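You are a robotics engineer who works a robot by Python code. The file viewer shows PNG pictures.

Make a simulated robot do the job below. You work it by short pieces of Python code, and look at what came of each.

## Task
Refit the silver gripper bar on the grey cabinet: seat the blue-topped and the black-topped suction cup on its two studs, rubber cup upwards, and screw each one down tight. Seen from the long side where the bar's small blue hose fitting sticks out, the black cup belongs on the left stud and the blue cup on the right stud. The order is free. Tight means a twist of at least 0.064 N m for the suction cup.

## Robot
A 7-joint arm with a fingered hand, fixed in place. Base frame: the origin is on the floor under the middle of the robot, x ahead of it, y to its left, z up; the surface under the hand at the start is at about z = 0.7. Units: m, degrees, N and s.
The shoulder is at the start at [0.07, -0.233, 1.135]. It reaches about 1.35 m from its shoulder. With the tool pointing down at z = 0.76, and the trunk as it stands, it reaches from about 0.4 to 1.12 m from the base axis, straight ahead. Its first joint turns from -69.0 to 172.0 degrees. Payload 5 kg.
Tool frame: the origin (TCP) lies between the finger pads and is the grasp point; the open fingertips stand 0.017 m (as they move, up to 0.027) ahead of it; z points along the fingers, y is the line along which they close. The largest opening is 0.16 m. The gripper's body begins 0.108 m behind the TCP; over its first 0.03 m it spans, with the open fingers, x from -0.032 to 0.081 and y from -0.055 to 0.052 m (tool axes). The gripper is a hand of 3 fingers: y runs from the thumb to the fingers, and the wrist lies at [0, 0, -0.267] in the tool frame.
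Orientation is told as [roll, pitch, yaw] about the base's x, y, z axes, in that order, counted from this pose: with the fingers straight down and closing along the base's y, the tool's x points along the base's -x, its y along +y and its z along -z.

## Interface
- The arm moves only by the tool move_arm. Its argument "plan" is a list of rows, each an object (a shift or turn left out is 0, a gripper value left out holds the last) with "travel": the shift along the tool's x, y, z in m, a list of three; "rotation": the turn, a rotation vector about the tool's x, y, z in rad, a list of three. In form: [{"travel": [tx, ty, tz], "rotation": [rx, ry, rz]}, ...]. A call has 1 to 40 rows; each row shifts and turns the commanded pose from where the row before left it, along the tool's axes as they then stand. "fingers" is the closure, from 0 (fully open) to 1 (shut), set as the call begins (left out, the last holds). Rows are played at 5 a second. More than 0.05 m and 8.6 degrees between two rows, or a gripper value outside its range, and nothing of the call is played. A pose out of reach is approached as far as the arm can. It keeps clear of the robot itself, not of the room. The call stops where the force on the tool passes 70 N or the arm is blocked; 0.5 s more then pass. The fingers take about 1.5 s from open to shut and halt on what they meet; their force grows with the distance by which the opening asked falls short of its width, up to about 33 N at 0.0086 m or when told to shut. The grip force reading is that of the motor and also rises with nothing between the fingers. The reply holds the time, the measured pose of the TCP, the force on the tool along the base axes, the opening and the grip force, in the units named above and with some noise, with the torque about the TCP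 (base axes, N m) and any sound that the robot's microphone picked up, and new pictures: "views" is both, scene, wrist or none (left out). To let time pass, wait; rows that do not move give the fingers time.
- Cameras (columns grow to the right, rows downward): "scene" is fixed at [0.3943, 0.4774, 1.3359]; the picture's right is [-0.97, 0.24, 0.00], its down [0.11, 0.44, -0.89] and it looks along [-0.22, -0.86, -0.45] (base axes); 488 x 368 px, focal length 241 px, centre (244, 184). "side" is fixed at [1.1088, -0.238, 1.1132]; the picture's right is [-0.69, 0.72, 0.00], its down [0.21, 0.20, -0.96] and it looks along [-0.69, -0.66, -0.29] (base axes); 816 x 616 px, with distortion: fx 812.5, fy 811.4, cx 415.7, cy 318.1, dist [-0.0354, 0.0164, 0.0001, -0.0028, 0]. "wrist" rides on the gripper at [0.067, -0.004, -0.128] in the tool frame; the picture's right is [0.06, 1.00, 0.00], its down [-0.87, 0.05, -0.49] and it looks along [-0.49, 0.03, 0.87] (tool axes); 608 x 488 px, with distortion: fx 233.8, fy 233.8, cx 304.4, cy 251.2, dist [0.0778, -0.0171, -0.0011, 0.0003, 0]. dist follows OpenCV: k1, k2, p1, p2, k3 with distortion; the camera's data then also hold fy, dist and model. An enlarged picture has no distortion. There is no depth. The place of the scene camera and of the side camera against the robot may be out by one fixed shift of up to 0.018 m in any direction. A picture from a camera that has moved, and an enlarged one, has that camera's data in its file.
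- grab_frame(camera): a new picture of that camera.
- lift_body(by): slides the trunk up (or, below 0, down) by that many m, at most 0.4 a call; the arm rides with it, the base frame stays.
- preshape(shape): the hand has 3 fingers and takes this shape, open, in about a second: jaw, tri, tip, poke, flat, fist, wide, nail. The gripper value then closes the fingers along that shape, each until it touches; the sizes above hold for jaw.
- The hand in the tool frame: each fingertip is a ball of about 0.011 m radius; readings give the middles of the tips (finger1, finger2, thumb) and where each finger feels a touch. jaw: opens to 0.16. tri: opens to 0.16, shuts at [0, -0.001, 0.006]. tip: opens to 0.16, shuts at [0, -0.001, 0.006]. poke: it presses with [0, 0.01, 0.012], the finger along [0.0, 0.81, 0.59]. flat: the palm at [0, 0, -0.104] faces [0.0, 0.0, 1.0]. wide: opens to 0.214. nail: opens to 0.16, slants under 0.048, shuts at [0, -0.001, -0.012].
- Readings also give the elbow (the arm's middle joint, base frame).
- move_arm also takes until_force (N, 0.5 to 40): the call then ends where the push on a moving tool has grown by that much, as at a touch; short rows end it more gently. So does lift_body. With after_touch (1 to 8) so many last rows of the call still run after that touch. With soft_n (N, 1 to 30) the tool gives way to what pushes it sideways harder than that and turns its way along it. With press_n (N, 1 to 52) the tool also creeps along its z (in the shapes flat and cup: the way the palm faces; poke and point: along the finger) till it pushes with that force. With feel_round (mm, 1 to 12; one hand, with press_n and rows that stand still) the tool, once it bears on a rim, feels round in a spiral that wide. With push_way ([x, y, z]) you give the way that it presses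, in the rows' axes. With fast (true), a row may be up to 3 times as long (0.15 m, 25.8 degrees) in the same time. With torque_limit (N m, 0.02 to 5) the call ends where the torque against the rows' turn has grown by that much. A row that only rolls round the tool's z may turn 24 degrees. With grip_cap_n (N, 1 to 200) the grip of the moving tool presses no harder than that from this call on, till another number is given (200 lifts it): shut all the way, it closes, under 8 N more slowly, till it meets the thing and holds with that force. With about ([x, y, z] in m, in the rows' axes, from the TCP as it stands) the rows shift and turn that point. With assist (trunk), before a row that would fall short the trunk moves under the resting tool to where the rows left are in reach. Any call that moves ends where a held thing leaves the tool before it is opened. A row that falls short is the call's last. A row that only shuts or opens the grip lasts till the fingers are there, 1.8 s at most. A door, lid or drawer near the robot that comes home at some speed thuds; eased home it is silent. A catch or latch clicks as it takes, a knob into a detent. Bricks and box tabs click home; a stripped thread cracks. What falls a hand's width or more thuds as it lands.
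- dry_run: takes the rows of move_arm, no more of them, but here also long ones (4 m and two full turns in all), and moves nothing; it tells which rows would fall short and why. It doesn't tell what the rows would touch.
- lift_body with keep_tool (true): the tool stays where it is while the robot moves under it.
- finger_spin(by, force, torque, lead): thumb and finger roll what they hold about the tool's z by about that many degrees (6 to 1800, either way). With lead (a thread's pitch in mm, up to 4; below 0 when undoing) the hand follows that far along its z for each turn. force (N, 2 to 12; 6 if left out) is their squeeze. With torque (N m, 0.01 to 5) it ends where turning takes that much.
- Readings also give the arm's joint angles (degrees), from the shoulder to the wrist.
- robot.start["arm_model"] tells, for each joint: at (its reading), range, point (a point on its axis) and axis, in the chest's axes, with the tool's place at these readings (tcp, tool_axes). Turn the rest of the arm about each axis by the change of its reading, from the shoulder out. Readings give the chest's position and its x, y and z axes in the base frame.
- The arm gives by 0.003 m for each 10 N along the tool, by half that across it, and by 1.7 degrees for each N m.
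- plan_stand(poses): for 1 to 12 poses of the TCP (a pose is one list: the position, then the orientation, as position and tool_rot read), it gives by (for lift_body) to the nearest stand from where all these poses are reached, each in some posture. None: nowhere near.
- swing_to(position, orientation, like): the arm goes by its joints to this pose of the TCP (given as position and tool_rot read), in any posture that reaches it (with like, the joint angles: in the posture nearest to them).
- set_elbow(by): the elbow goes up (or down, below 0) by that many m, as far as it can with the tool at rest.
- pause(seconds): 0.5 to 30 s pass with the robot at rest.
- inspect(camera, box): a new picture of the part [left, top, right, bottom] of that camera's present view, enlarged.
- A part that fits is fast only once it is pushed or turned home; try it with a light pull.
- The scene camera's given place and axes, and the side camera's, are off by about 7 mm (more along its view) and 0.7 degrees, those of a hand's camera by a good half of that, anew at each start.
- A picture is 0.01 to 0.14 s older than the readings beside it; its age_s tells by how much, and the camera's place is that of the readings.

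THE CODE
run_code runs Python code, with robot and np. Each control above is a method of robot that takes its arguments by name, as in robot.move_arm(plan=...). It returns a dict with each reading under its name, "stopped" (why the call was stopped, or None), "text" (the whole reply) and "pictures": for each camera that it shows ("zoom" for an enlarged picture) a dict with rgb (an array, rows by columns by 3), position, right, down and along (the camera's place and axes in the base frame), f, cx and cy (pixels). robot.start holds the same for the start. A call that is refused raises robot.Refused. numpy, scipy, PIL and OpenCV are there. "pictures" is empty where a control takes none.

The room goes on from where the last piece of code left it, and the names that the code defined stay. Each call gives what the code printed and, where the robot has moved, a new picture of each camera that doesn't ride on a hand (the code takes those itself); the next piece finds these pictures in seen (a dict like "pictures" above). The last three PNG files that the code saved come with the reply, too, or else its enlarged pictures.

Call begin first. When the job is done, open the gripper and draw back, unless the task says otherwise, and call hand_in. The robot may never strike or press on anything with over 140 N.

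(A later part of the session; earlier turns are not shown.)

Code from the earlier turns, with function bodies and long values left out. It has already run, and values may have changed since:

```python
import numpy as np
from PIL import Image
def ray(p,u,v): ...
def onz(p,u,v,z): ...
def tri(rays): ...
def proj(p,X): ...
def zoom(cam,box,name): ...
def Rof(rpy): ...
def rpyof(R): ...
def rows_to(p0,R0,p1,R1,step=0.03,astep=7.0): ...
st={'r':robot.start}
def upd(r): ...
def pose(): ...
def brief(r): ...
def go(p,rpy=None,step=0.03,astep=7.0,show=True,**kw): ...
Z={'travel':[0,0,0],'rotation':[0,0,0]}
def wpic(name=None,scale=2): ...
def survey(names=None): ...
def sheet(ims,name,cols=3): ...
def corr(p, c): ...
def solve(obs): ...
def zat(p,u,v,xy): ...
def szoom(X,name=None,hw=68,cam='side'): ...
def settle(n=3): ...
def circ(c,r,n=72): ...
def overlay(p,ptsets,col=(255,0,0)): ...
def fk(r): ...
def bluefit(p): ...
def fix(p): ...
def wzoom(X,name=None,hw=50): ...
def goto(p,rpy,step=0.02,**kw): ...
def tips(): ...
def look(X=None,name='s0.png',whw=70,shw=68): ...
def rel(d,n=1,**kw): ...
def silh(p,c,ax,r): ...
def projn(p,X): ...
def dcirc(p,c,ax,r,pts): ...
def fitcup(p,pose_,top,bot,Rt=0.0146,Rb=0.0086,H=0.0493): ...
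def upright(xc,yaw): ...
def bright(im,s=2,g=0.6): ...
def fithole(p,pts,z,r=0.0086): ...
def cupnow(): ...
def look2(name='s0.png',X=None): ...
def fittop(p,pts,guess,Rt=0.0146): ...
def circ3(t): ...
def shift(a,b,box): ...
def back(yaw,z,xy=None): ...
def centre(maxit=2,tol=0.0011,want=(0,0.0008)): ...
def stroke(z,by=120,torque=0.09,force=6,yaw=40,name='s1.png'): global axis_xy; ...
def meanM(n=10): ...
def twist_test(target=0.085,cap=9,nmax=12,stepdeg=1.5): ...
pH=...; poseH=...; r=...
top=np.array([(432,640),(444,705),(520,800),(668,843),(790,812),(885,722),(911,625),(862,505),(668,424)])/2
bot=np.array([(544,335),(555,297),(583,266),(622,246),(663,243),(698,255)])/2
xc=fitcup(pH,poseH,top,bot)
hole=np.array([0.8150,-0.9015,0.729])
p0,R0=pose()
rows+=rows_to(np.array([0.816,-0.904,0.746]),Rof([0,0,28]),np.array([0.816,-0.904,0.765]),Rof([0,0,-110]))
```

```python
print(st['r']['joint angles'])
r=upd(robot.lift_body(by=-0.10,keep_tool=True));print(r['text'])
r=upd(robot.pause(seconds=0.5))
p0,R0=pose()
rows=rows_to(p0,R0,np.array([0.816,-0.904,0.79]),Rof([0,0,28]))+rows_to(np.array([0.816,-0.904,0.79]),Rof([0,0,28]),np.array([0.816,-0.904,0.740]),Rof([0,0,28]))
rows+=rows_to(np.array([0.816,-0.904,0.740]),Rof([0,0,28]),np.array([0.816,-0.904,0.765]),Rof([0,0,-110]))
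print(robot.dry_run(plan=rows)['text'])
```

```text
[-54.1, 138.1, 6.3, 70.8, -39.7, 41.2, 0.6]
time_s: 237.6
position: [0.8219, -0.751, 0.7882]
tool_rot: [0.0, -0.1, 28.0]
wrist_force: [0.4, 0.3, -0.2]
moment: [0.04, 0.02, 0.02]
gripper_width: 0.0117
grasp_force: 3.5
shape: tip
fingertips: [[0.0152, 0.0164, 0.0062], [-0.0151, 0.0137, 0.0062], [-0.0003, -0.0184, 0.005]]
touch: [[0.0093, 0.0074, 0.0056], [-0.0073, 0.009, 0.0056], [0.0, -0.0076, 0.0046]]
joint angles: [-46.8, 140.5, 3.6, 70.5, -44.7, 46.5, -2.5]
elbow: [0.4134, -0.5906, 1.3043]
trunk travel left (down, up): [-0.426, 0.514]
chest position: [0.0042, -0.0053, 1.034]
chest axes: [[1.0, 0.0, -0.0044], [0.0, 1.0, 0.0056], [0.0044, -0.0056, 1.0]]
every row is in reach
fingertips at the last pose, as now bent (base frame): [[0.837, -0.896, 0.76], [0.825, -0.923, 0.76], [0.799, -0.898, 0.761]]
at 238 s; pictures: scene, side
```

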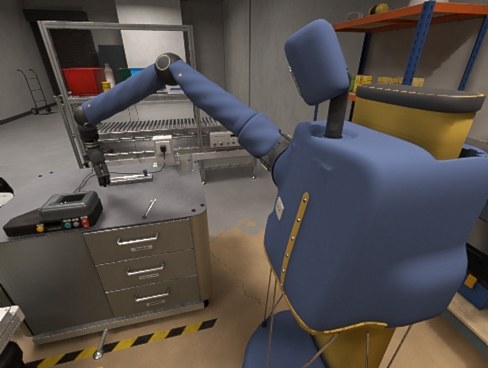

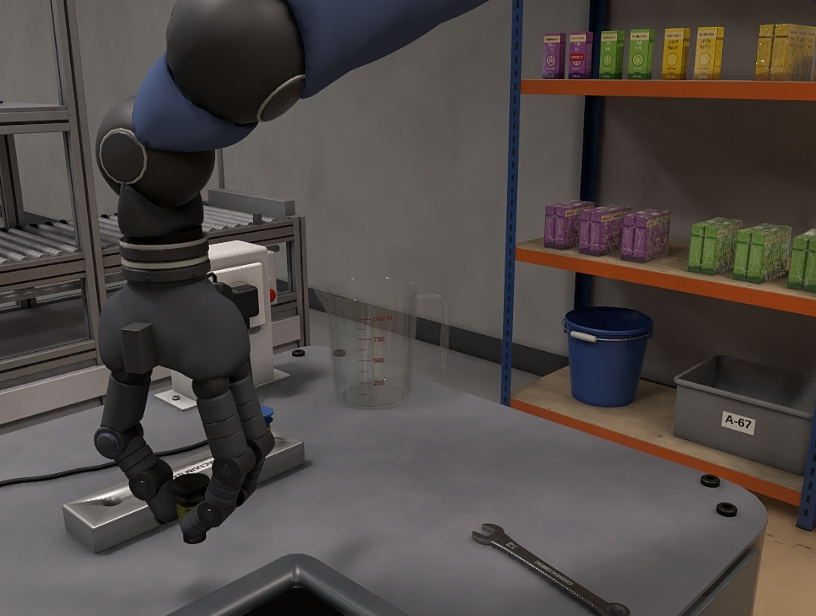

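```python
Ru=upright(xc,28);print(rpyof(Ru))
t=hole-Ru@xc[:3]
goto(np.array([t[0],t[1],0.79]),rpyof(Ru),step=0.008);print(st['r']['joint angles'])
r=goto(t+[0,0,0.013],rpyof(Ru),step=0.004);print(r['joint angles'],r['fingertips'])
cupnow()
pH=wzoom(pose()[0],hw=70);poseH=pose()
qH=szoom(hole+[0.002,-0.003,0.03],hw=68)
Image.fromarray(bright(pH['rgb'],2,0.55)).save('z0.png');Image.fromarray(bright(qH['rgb'],1.5)).save('z1.png')
print(projn(qH,[hole,hole+[0,0,0.013],hole+[0,0,0.0623]])*1.5)
```

```text
[ 0.52220716  0.64830395 28.00295445]
{'time_s': 243.0, 'position': [0.8172, -0.9038, 0.7906], 'tool_rot': [0.4, 0.7, 28.0], 'wrist_force': [-0.6, -0.7, -0.4], 'moment': [0.03, -0.01, -0.02], 'gripper_width': 0.0117, 'grasp_force': 3.2, 'stopped': None}
[-57.3, 139.7, -4.4, 48.0, -39.2, 62.2, -11.2]
{'time_s': 245.0, 'position': [0.8157, -0.9035, 0.7698], 'tool_rot': [0.4, 0.7, 28.0], 'wrist_force': [0.7, 0.2, -0.9], 'moment': [0.0, 0.0, 0.02], 'gripper_width': 0.0117, 'grasp_force': 3.1, 'stopped': None}
[-58.2, 139.0, -3.3, 48.8, -38.6, 60.5, -10.6] [[0.0152, 0.0164, 0.0062], [-0.0151, 0.0137, 0.0062], [-0.0003, -0.0184, 0.005]]
bottom-hole mm [-0.6  0.8 12.6] axis deg [-0.   0.1]
[[680.25536836 720.54712675]
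 [667.29788924 609.95607102]
 [616.96593637 180.37684865]]
at 245 s; pictures: scene, side, z0.png, z1.png
```

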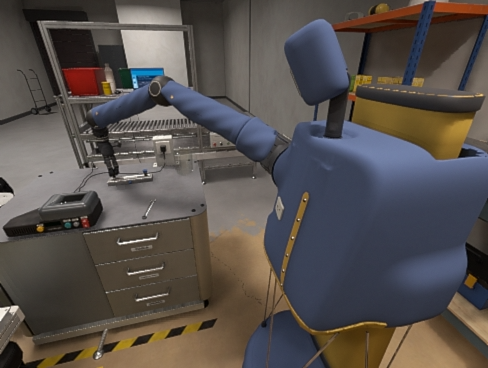

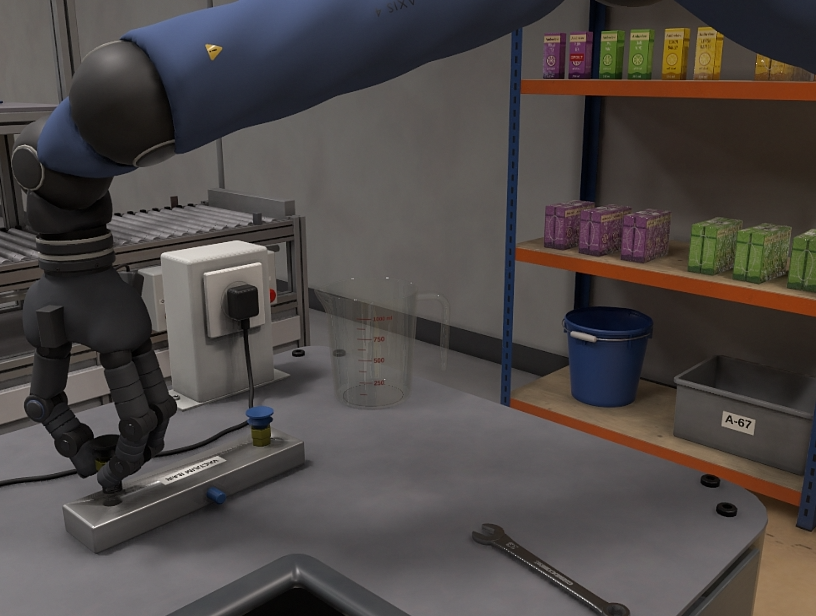

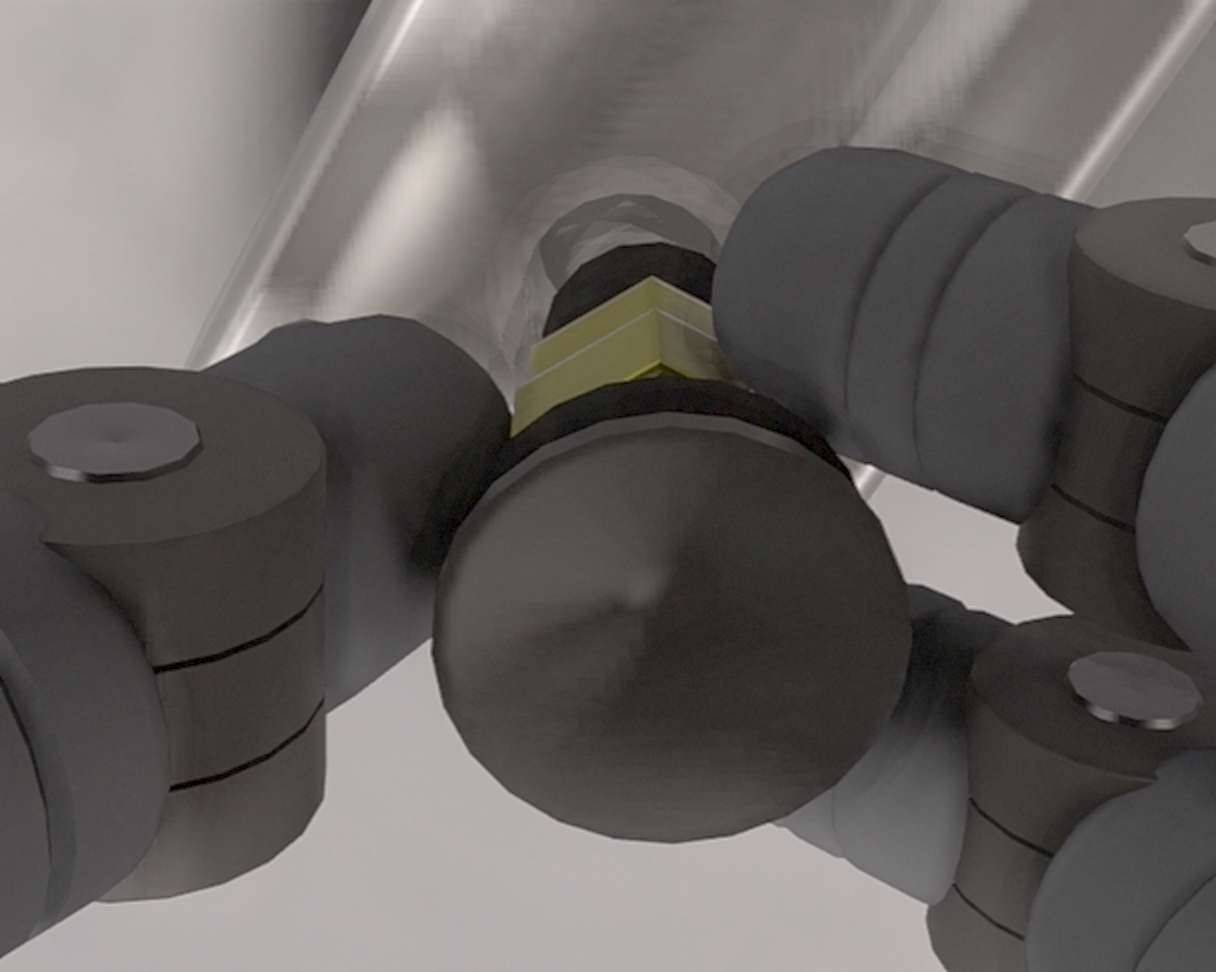

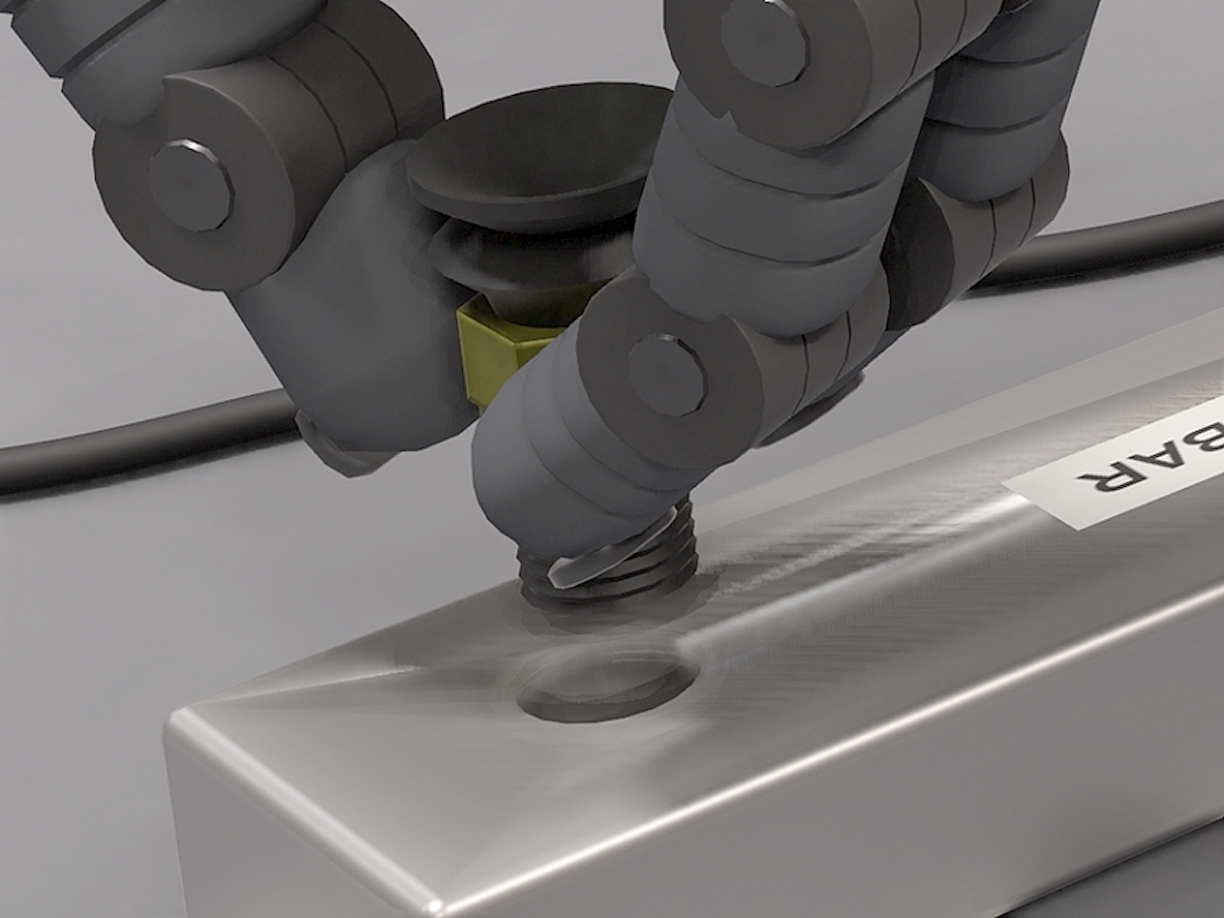

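```python
hp=np.array([(539,262),(543,238),(575,208),(614,195),(655,197),(690,214),(715,241)])/2
h,res_=fithole(pH,hp,0.729);print(h,res_)
hole=h.copy();cupnow()
t=hole-Ru@xc[:3]
r=goto(t+[0,0,0.004],rpyof(Ru),step=0.002);cupnow()
p,q=look2()
```

```text
[ 0.81500953 -0.90191203  0.729     ] [-2.   1.3  0.7 -0.  -0.2 -0.4 -0.2]
bottom-hole mm [-0.6  1.2 12.6] axis deg [-0.   0.1]
{'time_s': 247.0, 'position': [0.8165, -0.904, 0.7614], 'tool_rot': [0.4, 0.7, 28.0], 'wrist_force': [0.1, -0.1, 0.6], 'moment': [-0.03, 0.01, 0.01], 'gripper_width': 0.0117, 'grasp_force': 2.9, 'stopped': None}
bottom-hole mm [0.2 0.7 4.2] axis deg [-0.   0.1]
at 247 s; pictures: scene, side, s0.png
```

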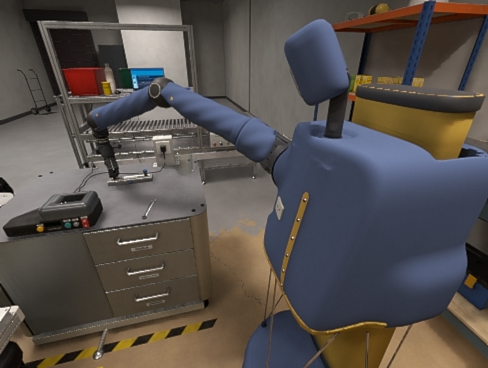

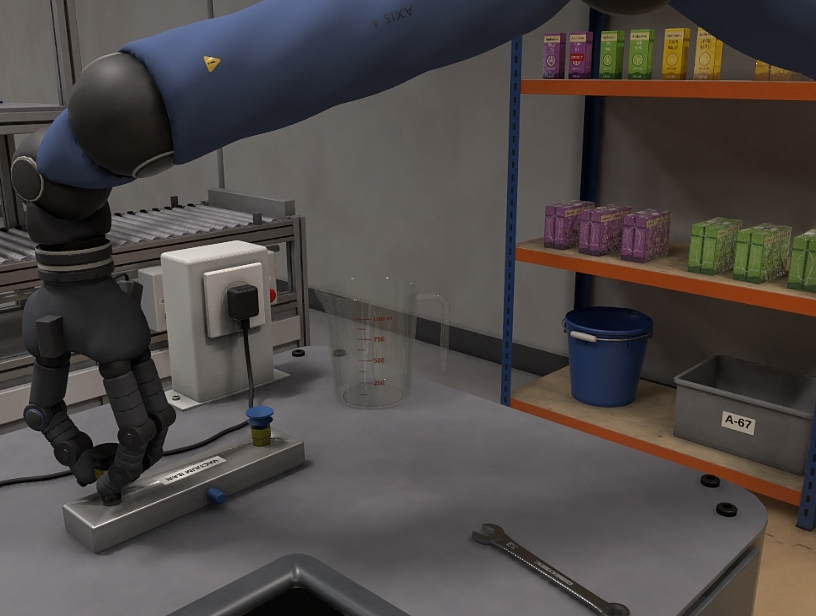

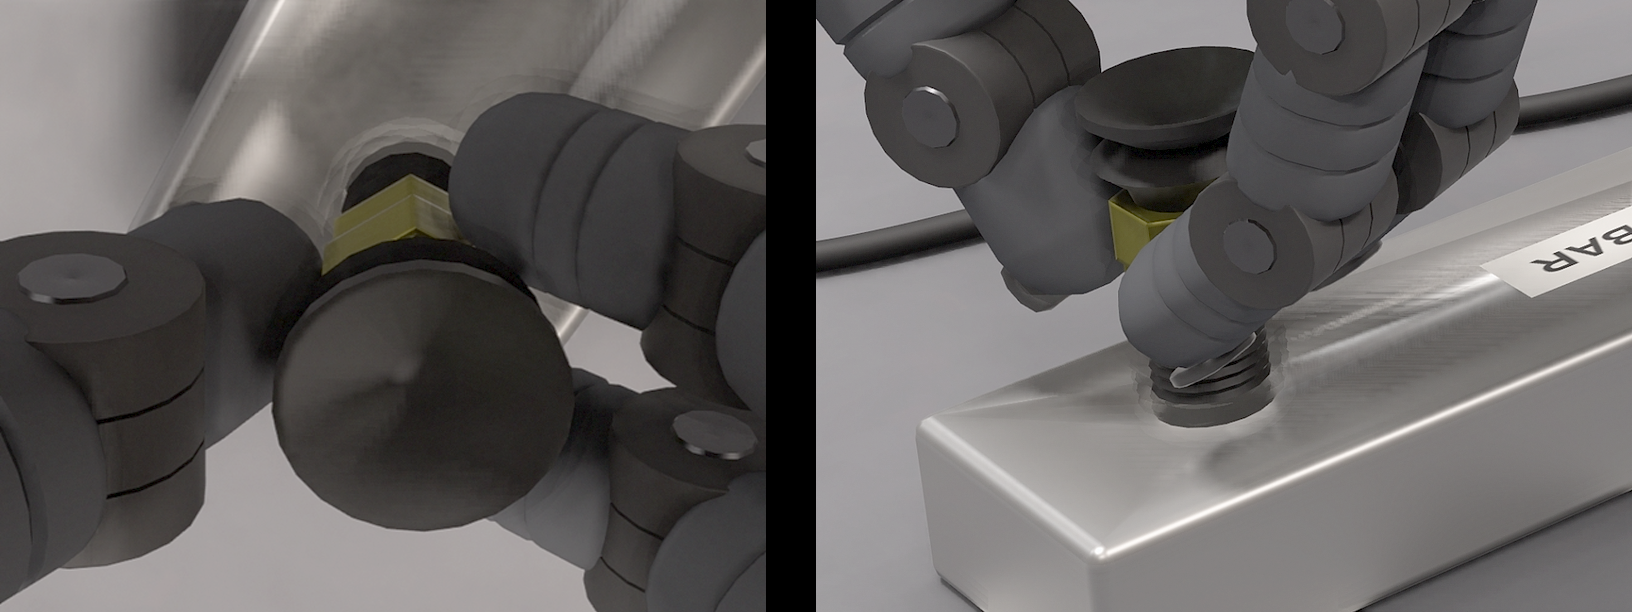

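```python
pos,R=pose()
rows=[{'travel':(R.T@[0,0,-0.0007]).tolist(),'rotation':[0,0,0]}]*20
r=upd(robot.move_arm(plan=rows,until_force=2.0));print(r['stopped']);brief(r)
r=upd(robot.pause(seconds=1));print(r['mean force'],r['fingertips'],r.get('touch'));cupnow()
p,q=look2()
```

```text
stopped in row 20: the force on the tool changed by as much as was asked; the commanded pose now lies on the row's line, as far along as the tool got
{'time_s': 251.8, 'position': [0.8175, -0.9057, 0.749], 'tool_rot': [0.5, 0.7, 28.0], 'wrist_force': [-1.4, 2.0, -0.7], 'moment': [0.04, 0.02, 0.01], 'gripper_width': 0.0113, 'grasp_force': 3.4, 'stopped': "stopped in row 20: the force on the tool changed by as much as was asked; the commanded pose now lies on the row's line, as far along as the tool got"}
[-1.3, 2.13, 0.03] [[0.0147, 0.0148, 0.0068], [-0.0151, 0.0137, 0.0062], [0.0002, -0.0172, 0.0058]] [[0.0097, 0.009, 0.0062], [-0.0066, 0.0104, 0.0064], [0.0001, -0.0065, 0.0039]]
bottom-hole mm [ 1.2 -1.1 -8.3] axis deg [0. 0.]
at 253 s; pictures: scene, side, s0.png
```

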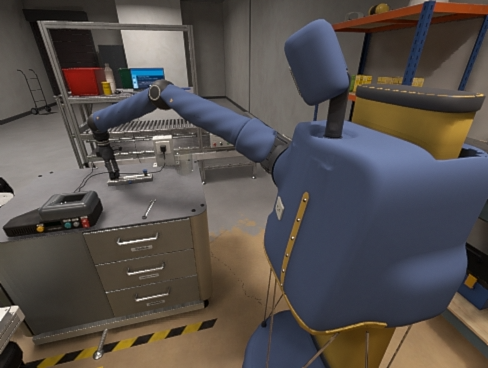

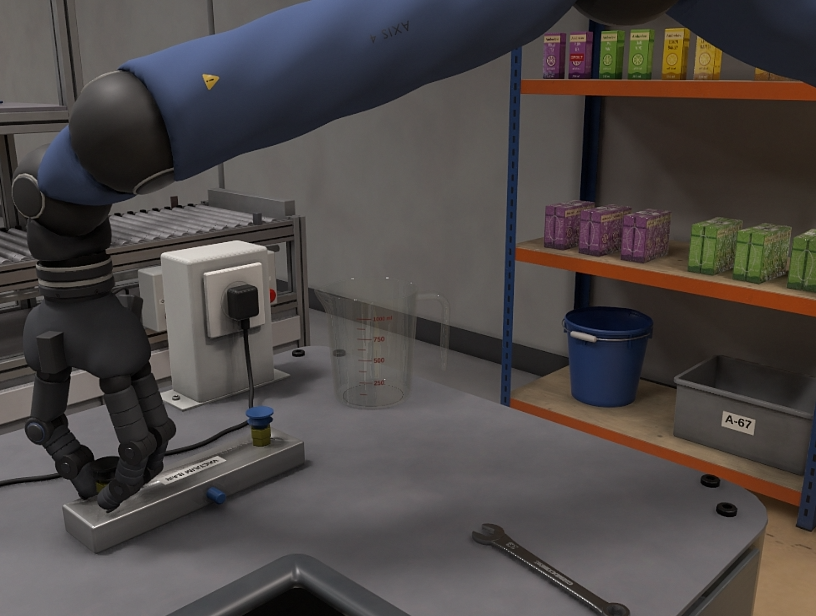

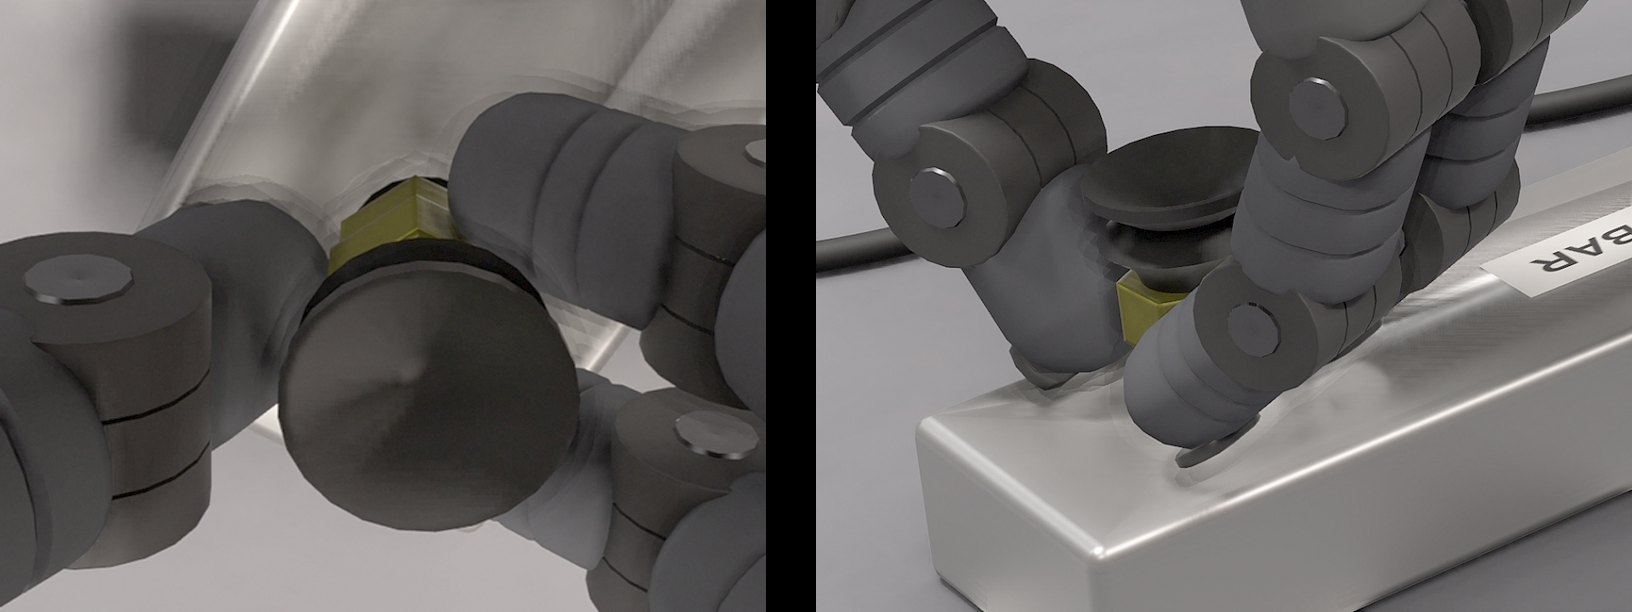

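```python
r=rel([-0.0006,0.0009,0]);r=upd(robot.pause(seconds=0.6));print(r['mean force']);cupnow()
pos,R=pose()
rows=[{'travel':(R.T@[0,0,-0.0004]).tolist(),'rotation':[0,0,0]}]*6
r=upd(robot.move_arm(plan=rows,until_force=2.0));print(r['stopped'])
r=upd(robot.pause(seconds=1));print(r['mean force'],r['fingertips'],r.get('touch'));cupnow()
p,q=look2()
```

```text
[0.68, -0.54, -1.22]
bottom-hole mm [ 2.  -1.1 -9.9] axis deg [-0.   0.1]
stopped in row 5: the force on the tool changed by as much as was asked; the commanded pose now lies on the row's line, as far along as the tool got
[1.79, -1.22, 1.27] [[0.0151, 0.0143, 0.0063], [-0.0146, 0.0125, 0.0064], [0.0003, -0.0198, 0.005]] [[0.0104, 0.0069, 0.0061], [-0.0067, 0.0088, 0.0056], [-0.0019, -0.0119, 0.0081]]
bottom-hole mm [  1.6  -0.7 -10.2] axis deg [-0.   0.1]
at 257 s; pictures: scene, side, s0.png
```

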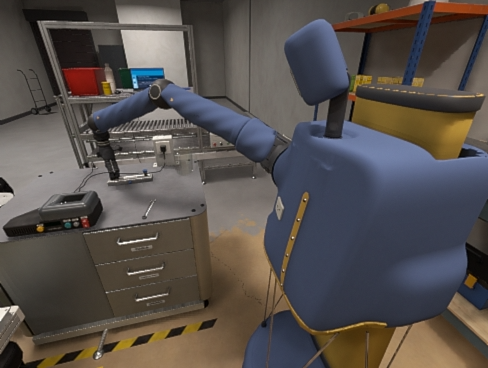

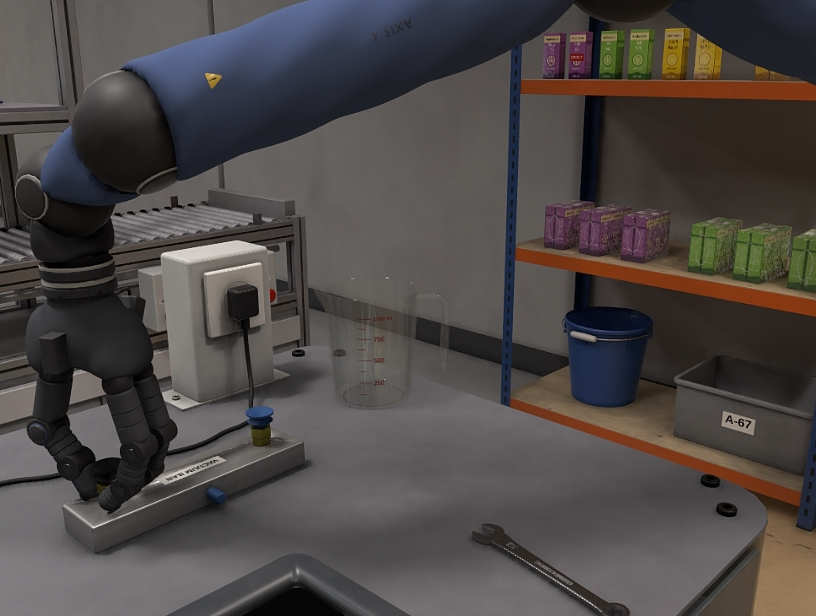

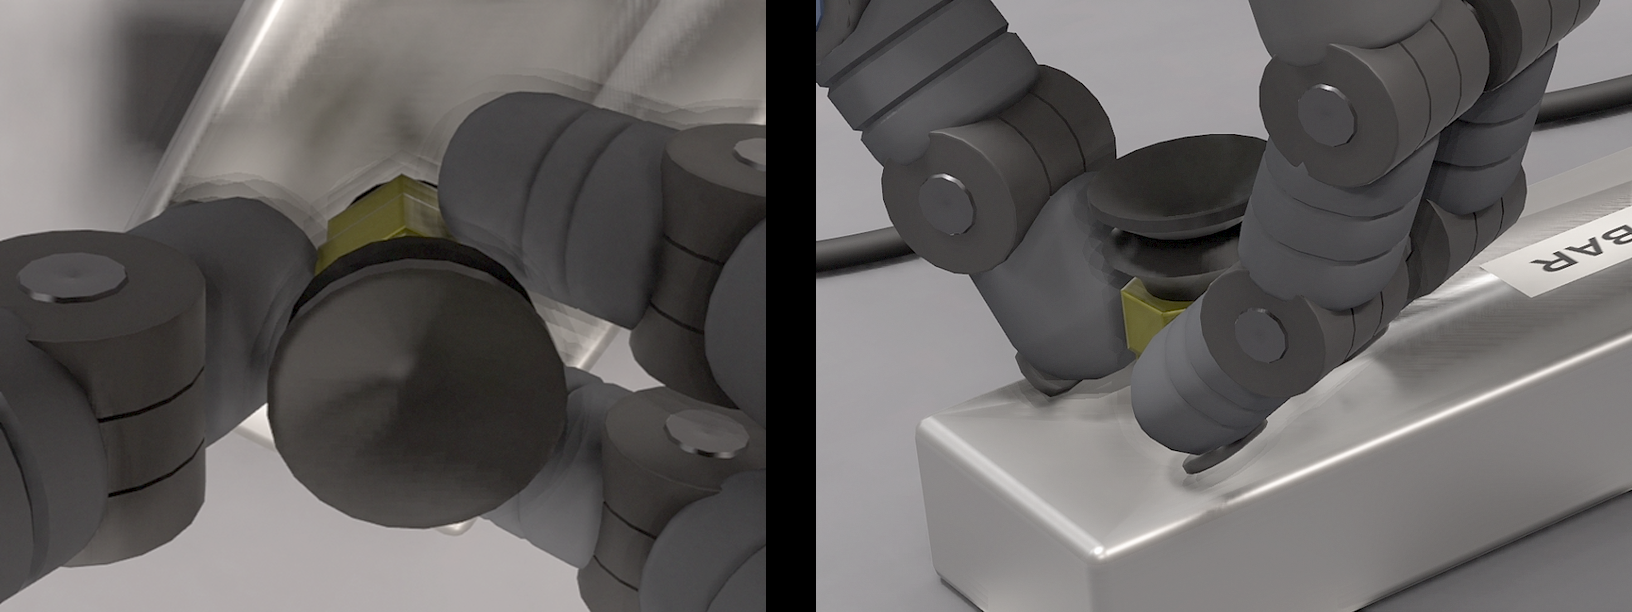

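```python
r=upd(robot.move_arm(plan=[Z]*4,fingers=0.88));brief(r)
r=rel([0,0,0.002]);brief(r)
r=upd(robot.move_arm(plan=[Z]*4,fingers=0.70));brief(r)
r=rel([0,0,0.016],4)
axis_xy=np.array([0.8158,-0.9022])
r=goto(np.array([*(axis_xy-(Rof([0,0,40])@[0,0.0008,0])[:2]),0.766]),[0,0,40],step=0.004);print(r['joint angles'])
p,q=look2();qB0=q
```

```text
{'time_s': 258.5, 'position': [0.8162, -0.9044, 0.7465], 'tool_rot': [0.4, 0.7, 28.0], 'wrist_force': [-1.2, 0.2, 1.1], 'moment': [-0.01, -0.01, -0.03], 'gripper_width': 0.0189, 'grasp_force': 0.1, 'stopped': None}
{'time_s': 259.2, 'position': [0.8167, -0.9032, 0.7485], 'tool_rot': [0.4, 0.7, 28.0], 'wrist_force': [0.9, -0.8, 0.2], 'moment': [0.03, 0.0, 0.02], 'gripper_width': 0.0186, 'grasp_force': 0.0, 'stopped': None}
{'time_s': 260.6, 'position': [0.8167, -0.9033, 0.7484], 'tool_rot': [0.4, 0.7, 28.0], 'wrist_force': [-1.1, 0.1, 0.1], 'moment': [0.01, 0.01, -0.03], 'gripper_width': 0.0476, 'grasp_force': 0.1, 'stopped': None}
{'time_s': 263.5, 'position': [0.814, -0.9024, 0.7661], 'tool_rot': [0.1, 0.0, 40.1], 'wrist_force': [0.7, 1.1, -0.2], 'moment': [0.0, -0.03, 0.03], 'gripper_width': 0.0476, 'grasp_force': 0.0, 'stopped': None}
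[-56.7, 139.0, -5.7, 51.5, -33.1, 59.5, -18.1]
at 263 s; pictures: scene, side, s0.png
```

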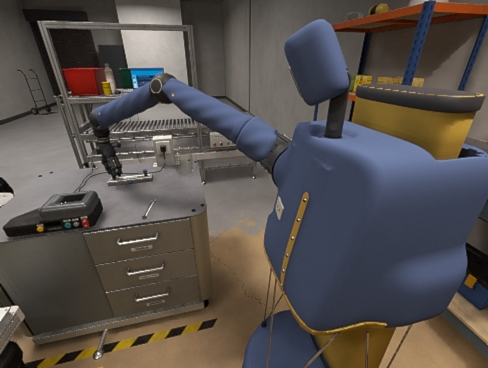

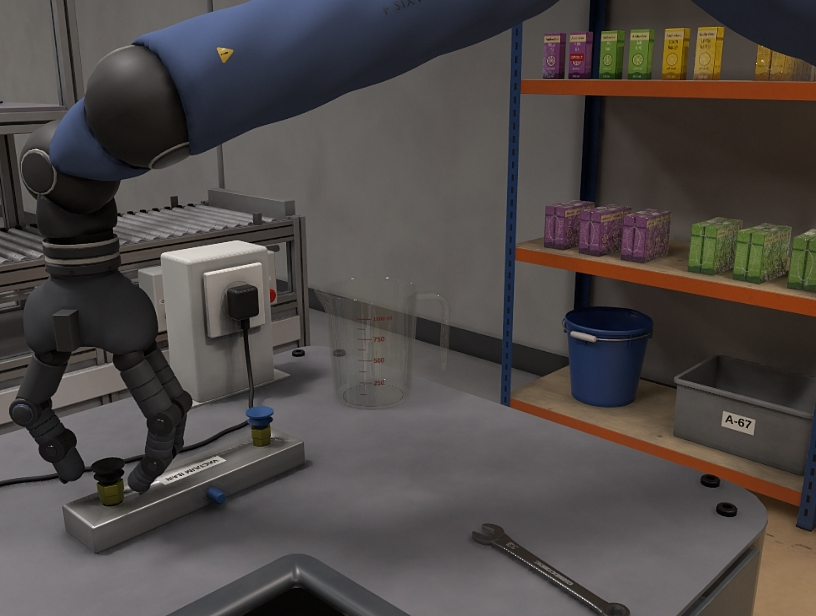

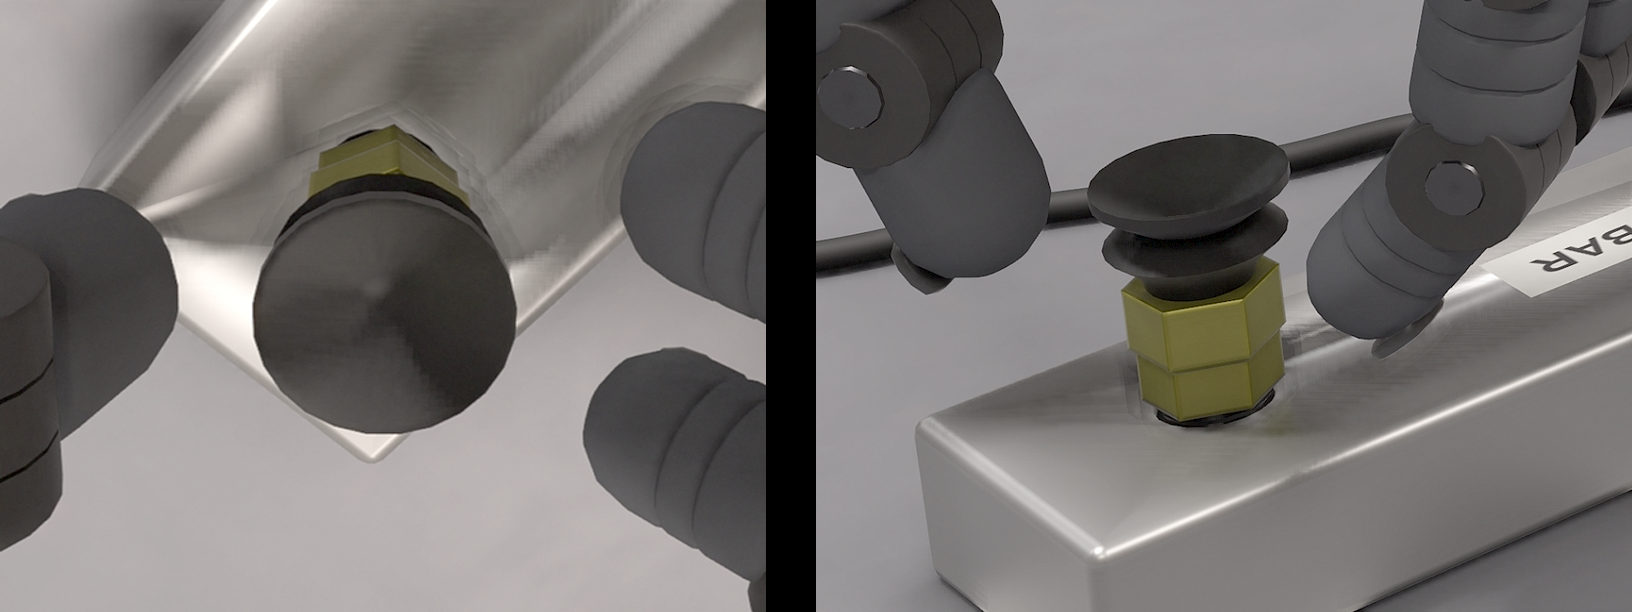

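```python
LB=(90,400,330,600);CB=(265,120,480,280)
c=centre()
if c is not None: axis_xy=c
r=upd(robot.finger_spin(by=120,force=6,torque=0.09,lead=1.0))
print(r['stopped'],r['tool_rot'],r['position'],r.get('mean force'),r['joint angles'],r['text'][r['text'].find('fingers rolled'):])
p,q=look2('s1.png');print('bar',shift(qB0,q,LB))
```

```text
centre [ 0.0013 -0.0013] 0.0142 [0.8145, -0.9024, 0.766]
centre [-0.0011  0.001 ] 0.014 [0.8149, -0.9032, 0.7655]
centre [0.0007 0.0008] 0.014 [0.8163, -0.9044, 0.7666]
None [-0.1, 0.3, -79.8] [0.8129, -0.9023, 0.7656] [0.13, -0.07, -0.1] [-64.0, 134.6, 17.3, 39.8, -65.5, 51.6, 74.1] fingers rolled: 120.0
strokes: 2
bar [-5.3   4.79]
at 282 s; pictures: scene, side, s1.png
```

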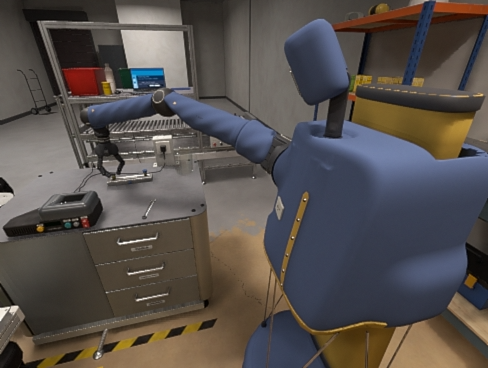

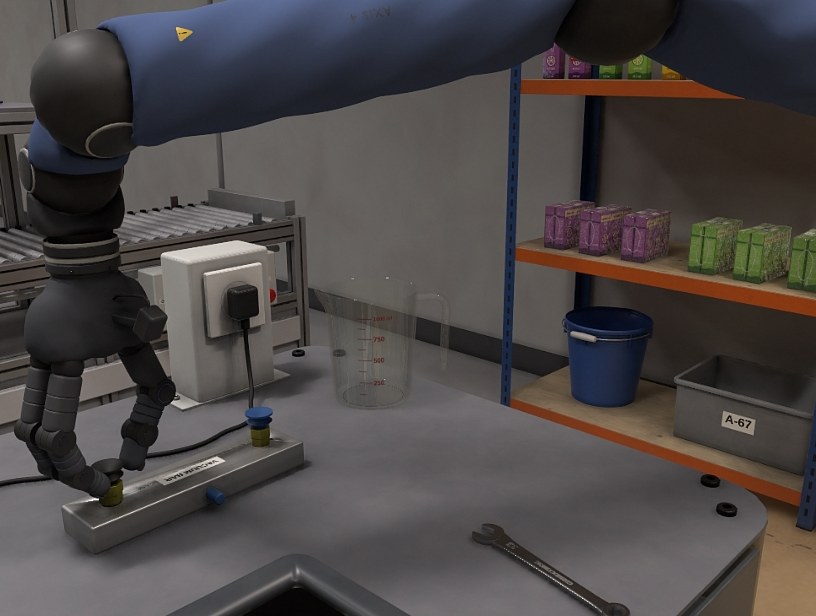

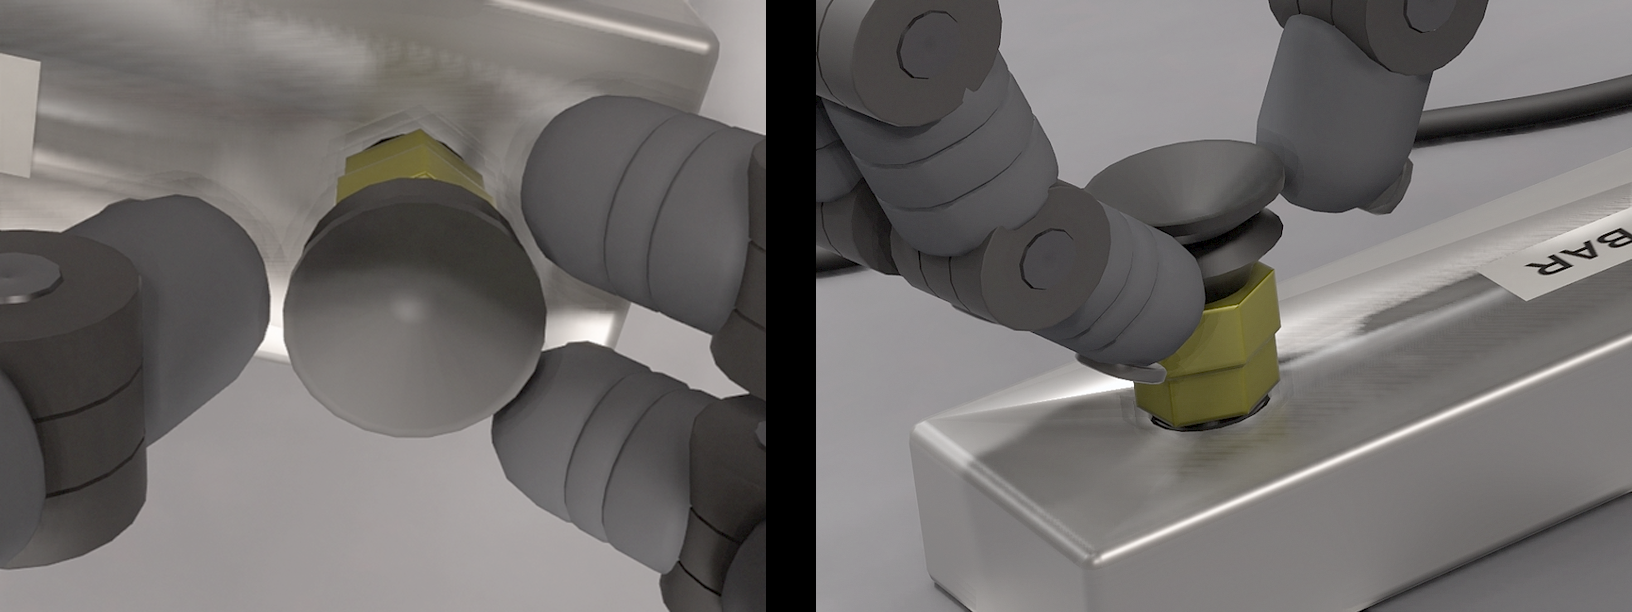

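```python
axis_xy=np.array([0.8160,-0.9030])
for k in range(2):
    r=stroke(0.7655,yaw=70);print(r['joint angles'])
    if r['stopped']: break
```

```text
{'time_s': 288.8, 'position': [0.8152, -0.904, 0.7662], 'tool_rot': [0.2, 0.1, 69.8], 'wrist_force': [-0.3, -0.4, 0.5], 'moment': [-0.01, -0.02, -0.01], 'gripper_width': 0.0415, 'grasp_force': 0.0, 'stopped': None}
label [-5.25  4.58] cup [-5.05  5.73]
centre [-0.0019  0.0007] 0.014 [0.8153, -0.9041, 0.7663]
centre [-0.0008  0.0023] 0.014 [0.8166, -0.9024, 0.7659]
centre [-0.0004  0.0013] 0.0139 [0.8166, -0.9023, 0.7657]
None [-0.2, 0.0, -50.1] [0.8151, -0.9034, 0.7655] [-0.41, 0.4, 0.02] [0.01, -0.01, -0.06] fingers rolled: 120.0
strokes: 2
[-60.5, 136.4, 6.9, 45.2, -52.9, 55.9, 55.6]
{'time_s': 313.1, 'position': [0.8166, -0.9026, 0.7665], 'tool_rot': [0.1, 0.2, 70.0], 'wrist_force': [-0.2, -0.1, -0.2], 'moment': [-0.02, 0.01, 0.02], 'gripper_width': 0.0406, 'grasp_force': 0.0, 'stopped': None}
label [-8.99  7.44] cup [-8.4   9.99]
centre [ 0.0002 -0.0003] 0.0138 [0.8165, -0.9026, 0.7664]
centre [-0.0004  0.001 ] 0.014 [0.8166, -0.903, 0.7668]
None [0.0, 0.0, -50.1] [0.817, -0.9017, 0.7659] [0.12, -0.39, -0.38] [-0.02, 0.01, -0.02] fingers rolled: 120.0
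strokes: 2
[-60.3, 136.4, 6.7, 45.6, -52.3, 56.0, 56.1]
at 327 s; pictures: scene, side, s0.png, s1.png
```

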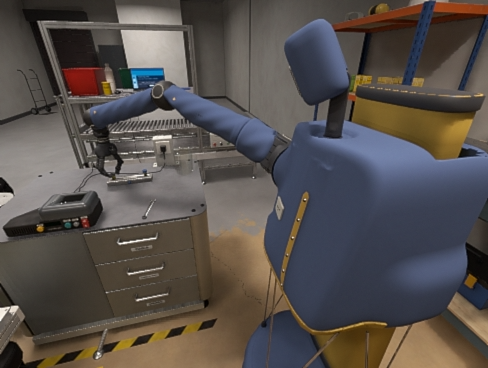

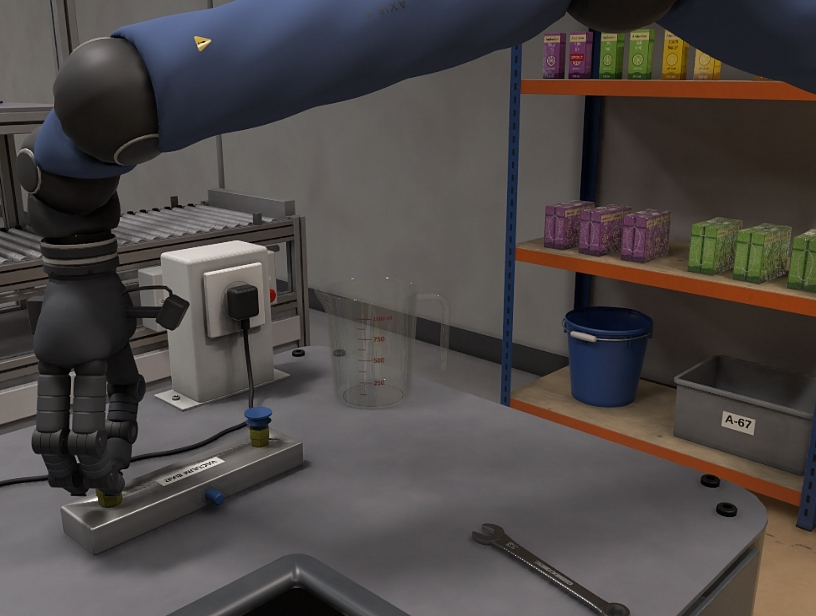

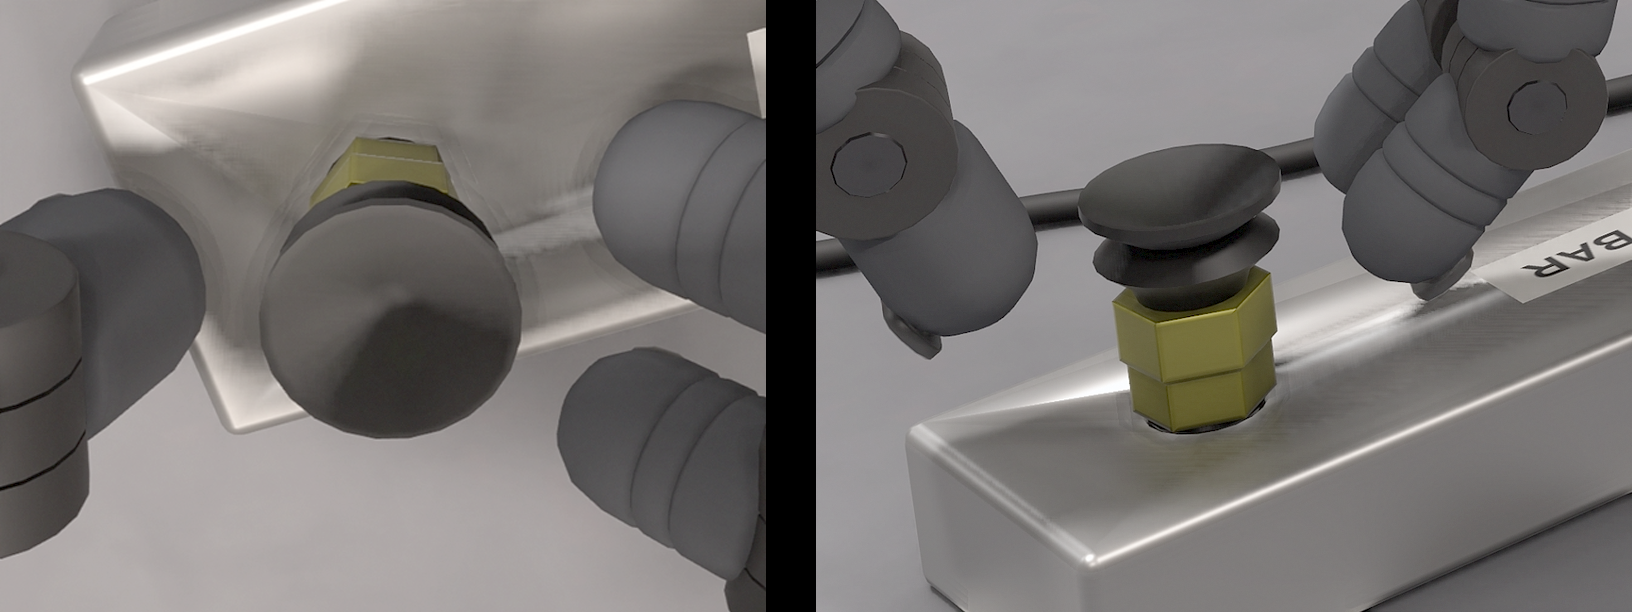

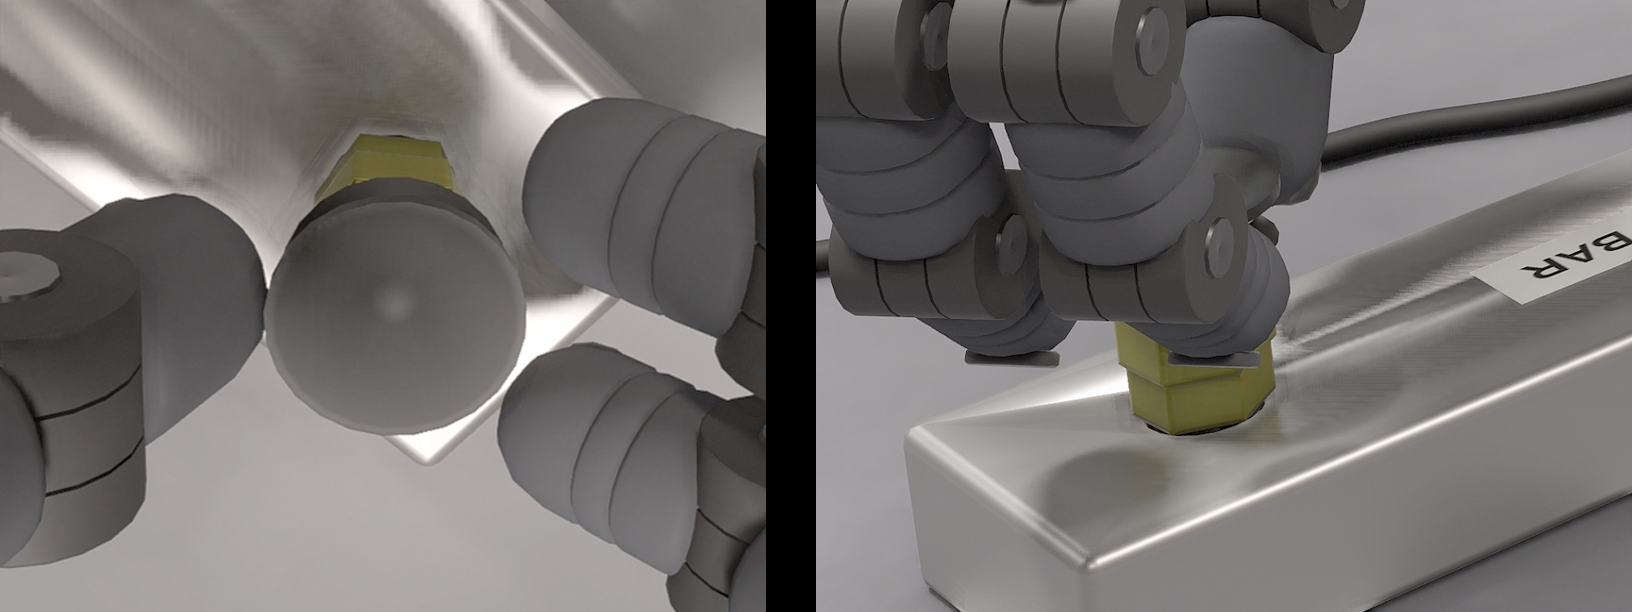

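```python
r=stroke(0.765,yaw=70);print(r['joint angles'])
```

```text
{'time_s': 332.8, 'position': [0.8155, -0.9024, 0.7652], 'tool_rot': [0.1, 0.0, 70.1], 'wrist_force': [0.1, 0.1, 0.3], 'moment': [0.03, -0.02, -0.05], 'gripper_width': 0.0413, 'grasp_force': 0.0, 'stopped': None}
label [-9.71  9.21] cup [-9.11 13.23]
centre [-0.002  -0.0003] 0.0142 [0.8153, -0.9025, 0.765]
centre [ 0.001  -0.0002] 0.0142 [0.8181, -0.9026, 0.7629]
centre [-0.0029  0.0009] 0.014 [0.8174, -0.9012, 0.7646]
None [0.1, -0.2, -50.0] [0.8166, -0.9019, 0.7642] [0.22, 0.1, 0.21] [0.01, 0.0, -0.01] fingers rolled: 120.0
strokes: 2
[-59.9, 136.1, 6.6, 46.3, -51.6, 55.4, 56.6]
at 351 s; pictures: scene, side, s0.png, s1.png
```

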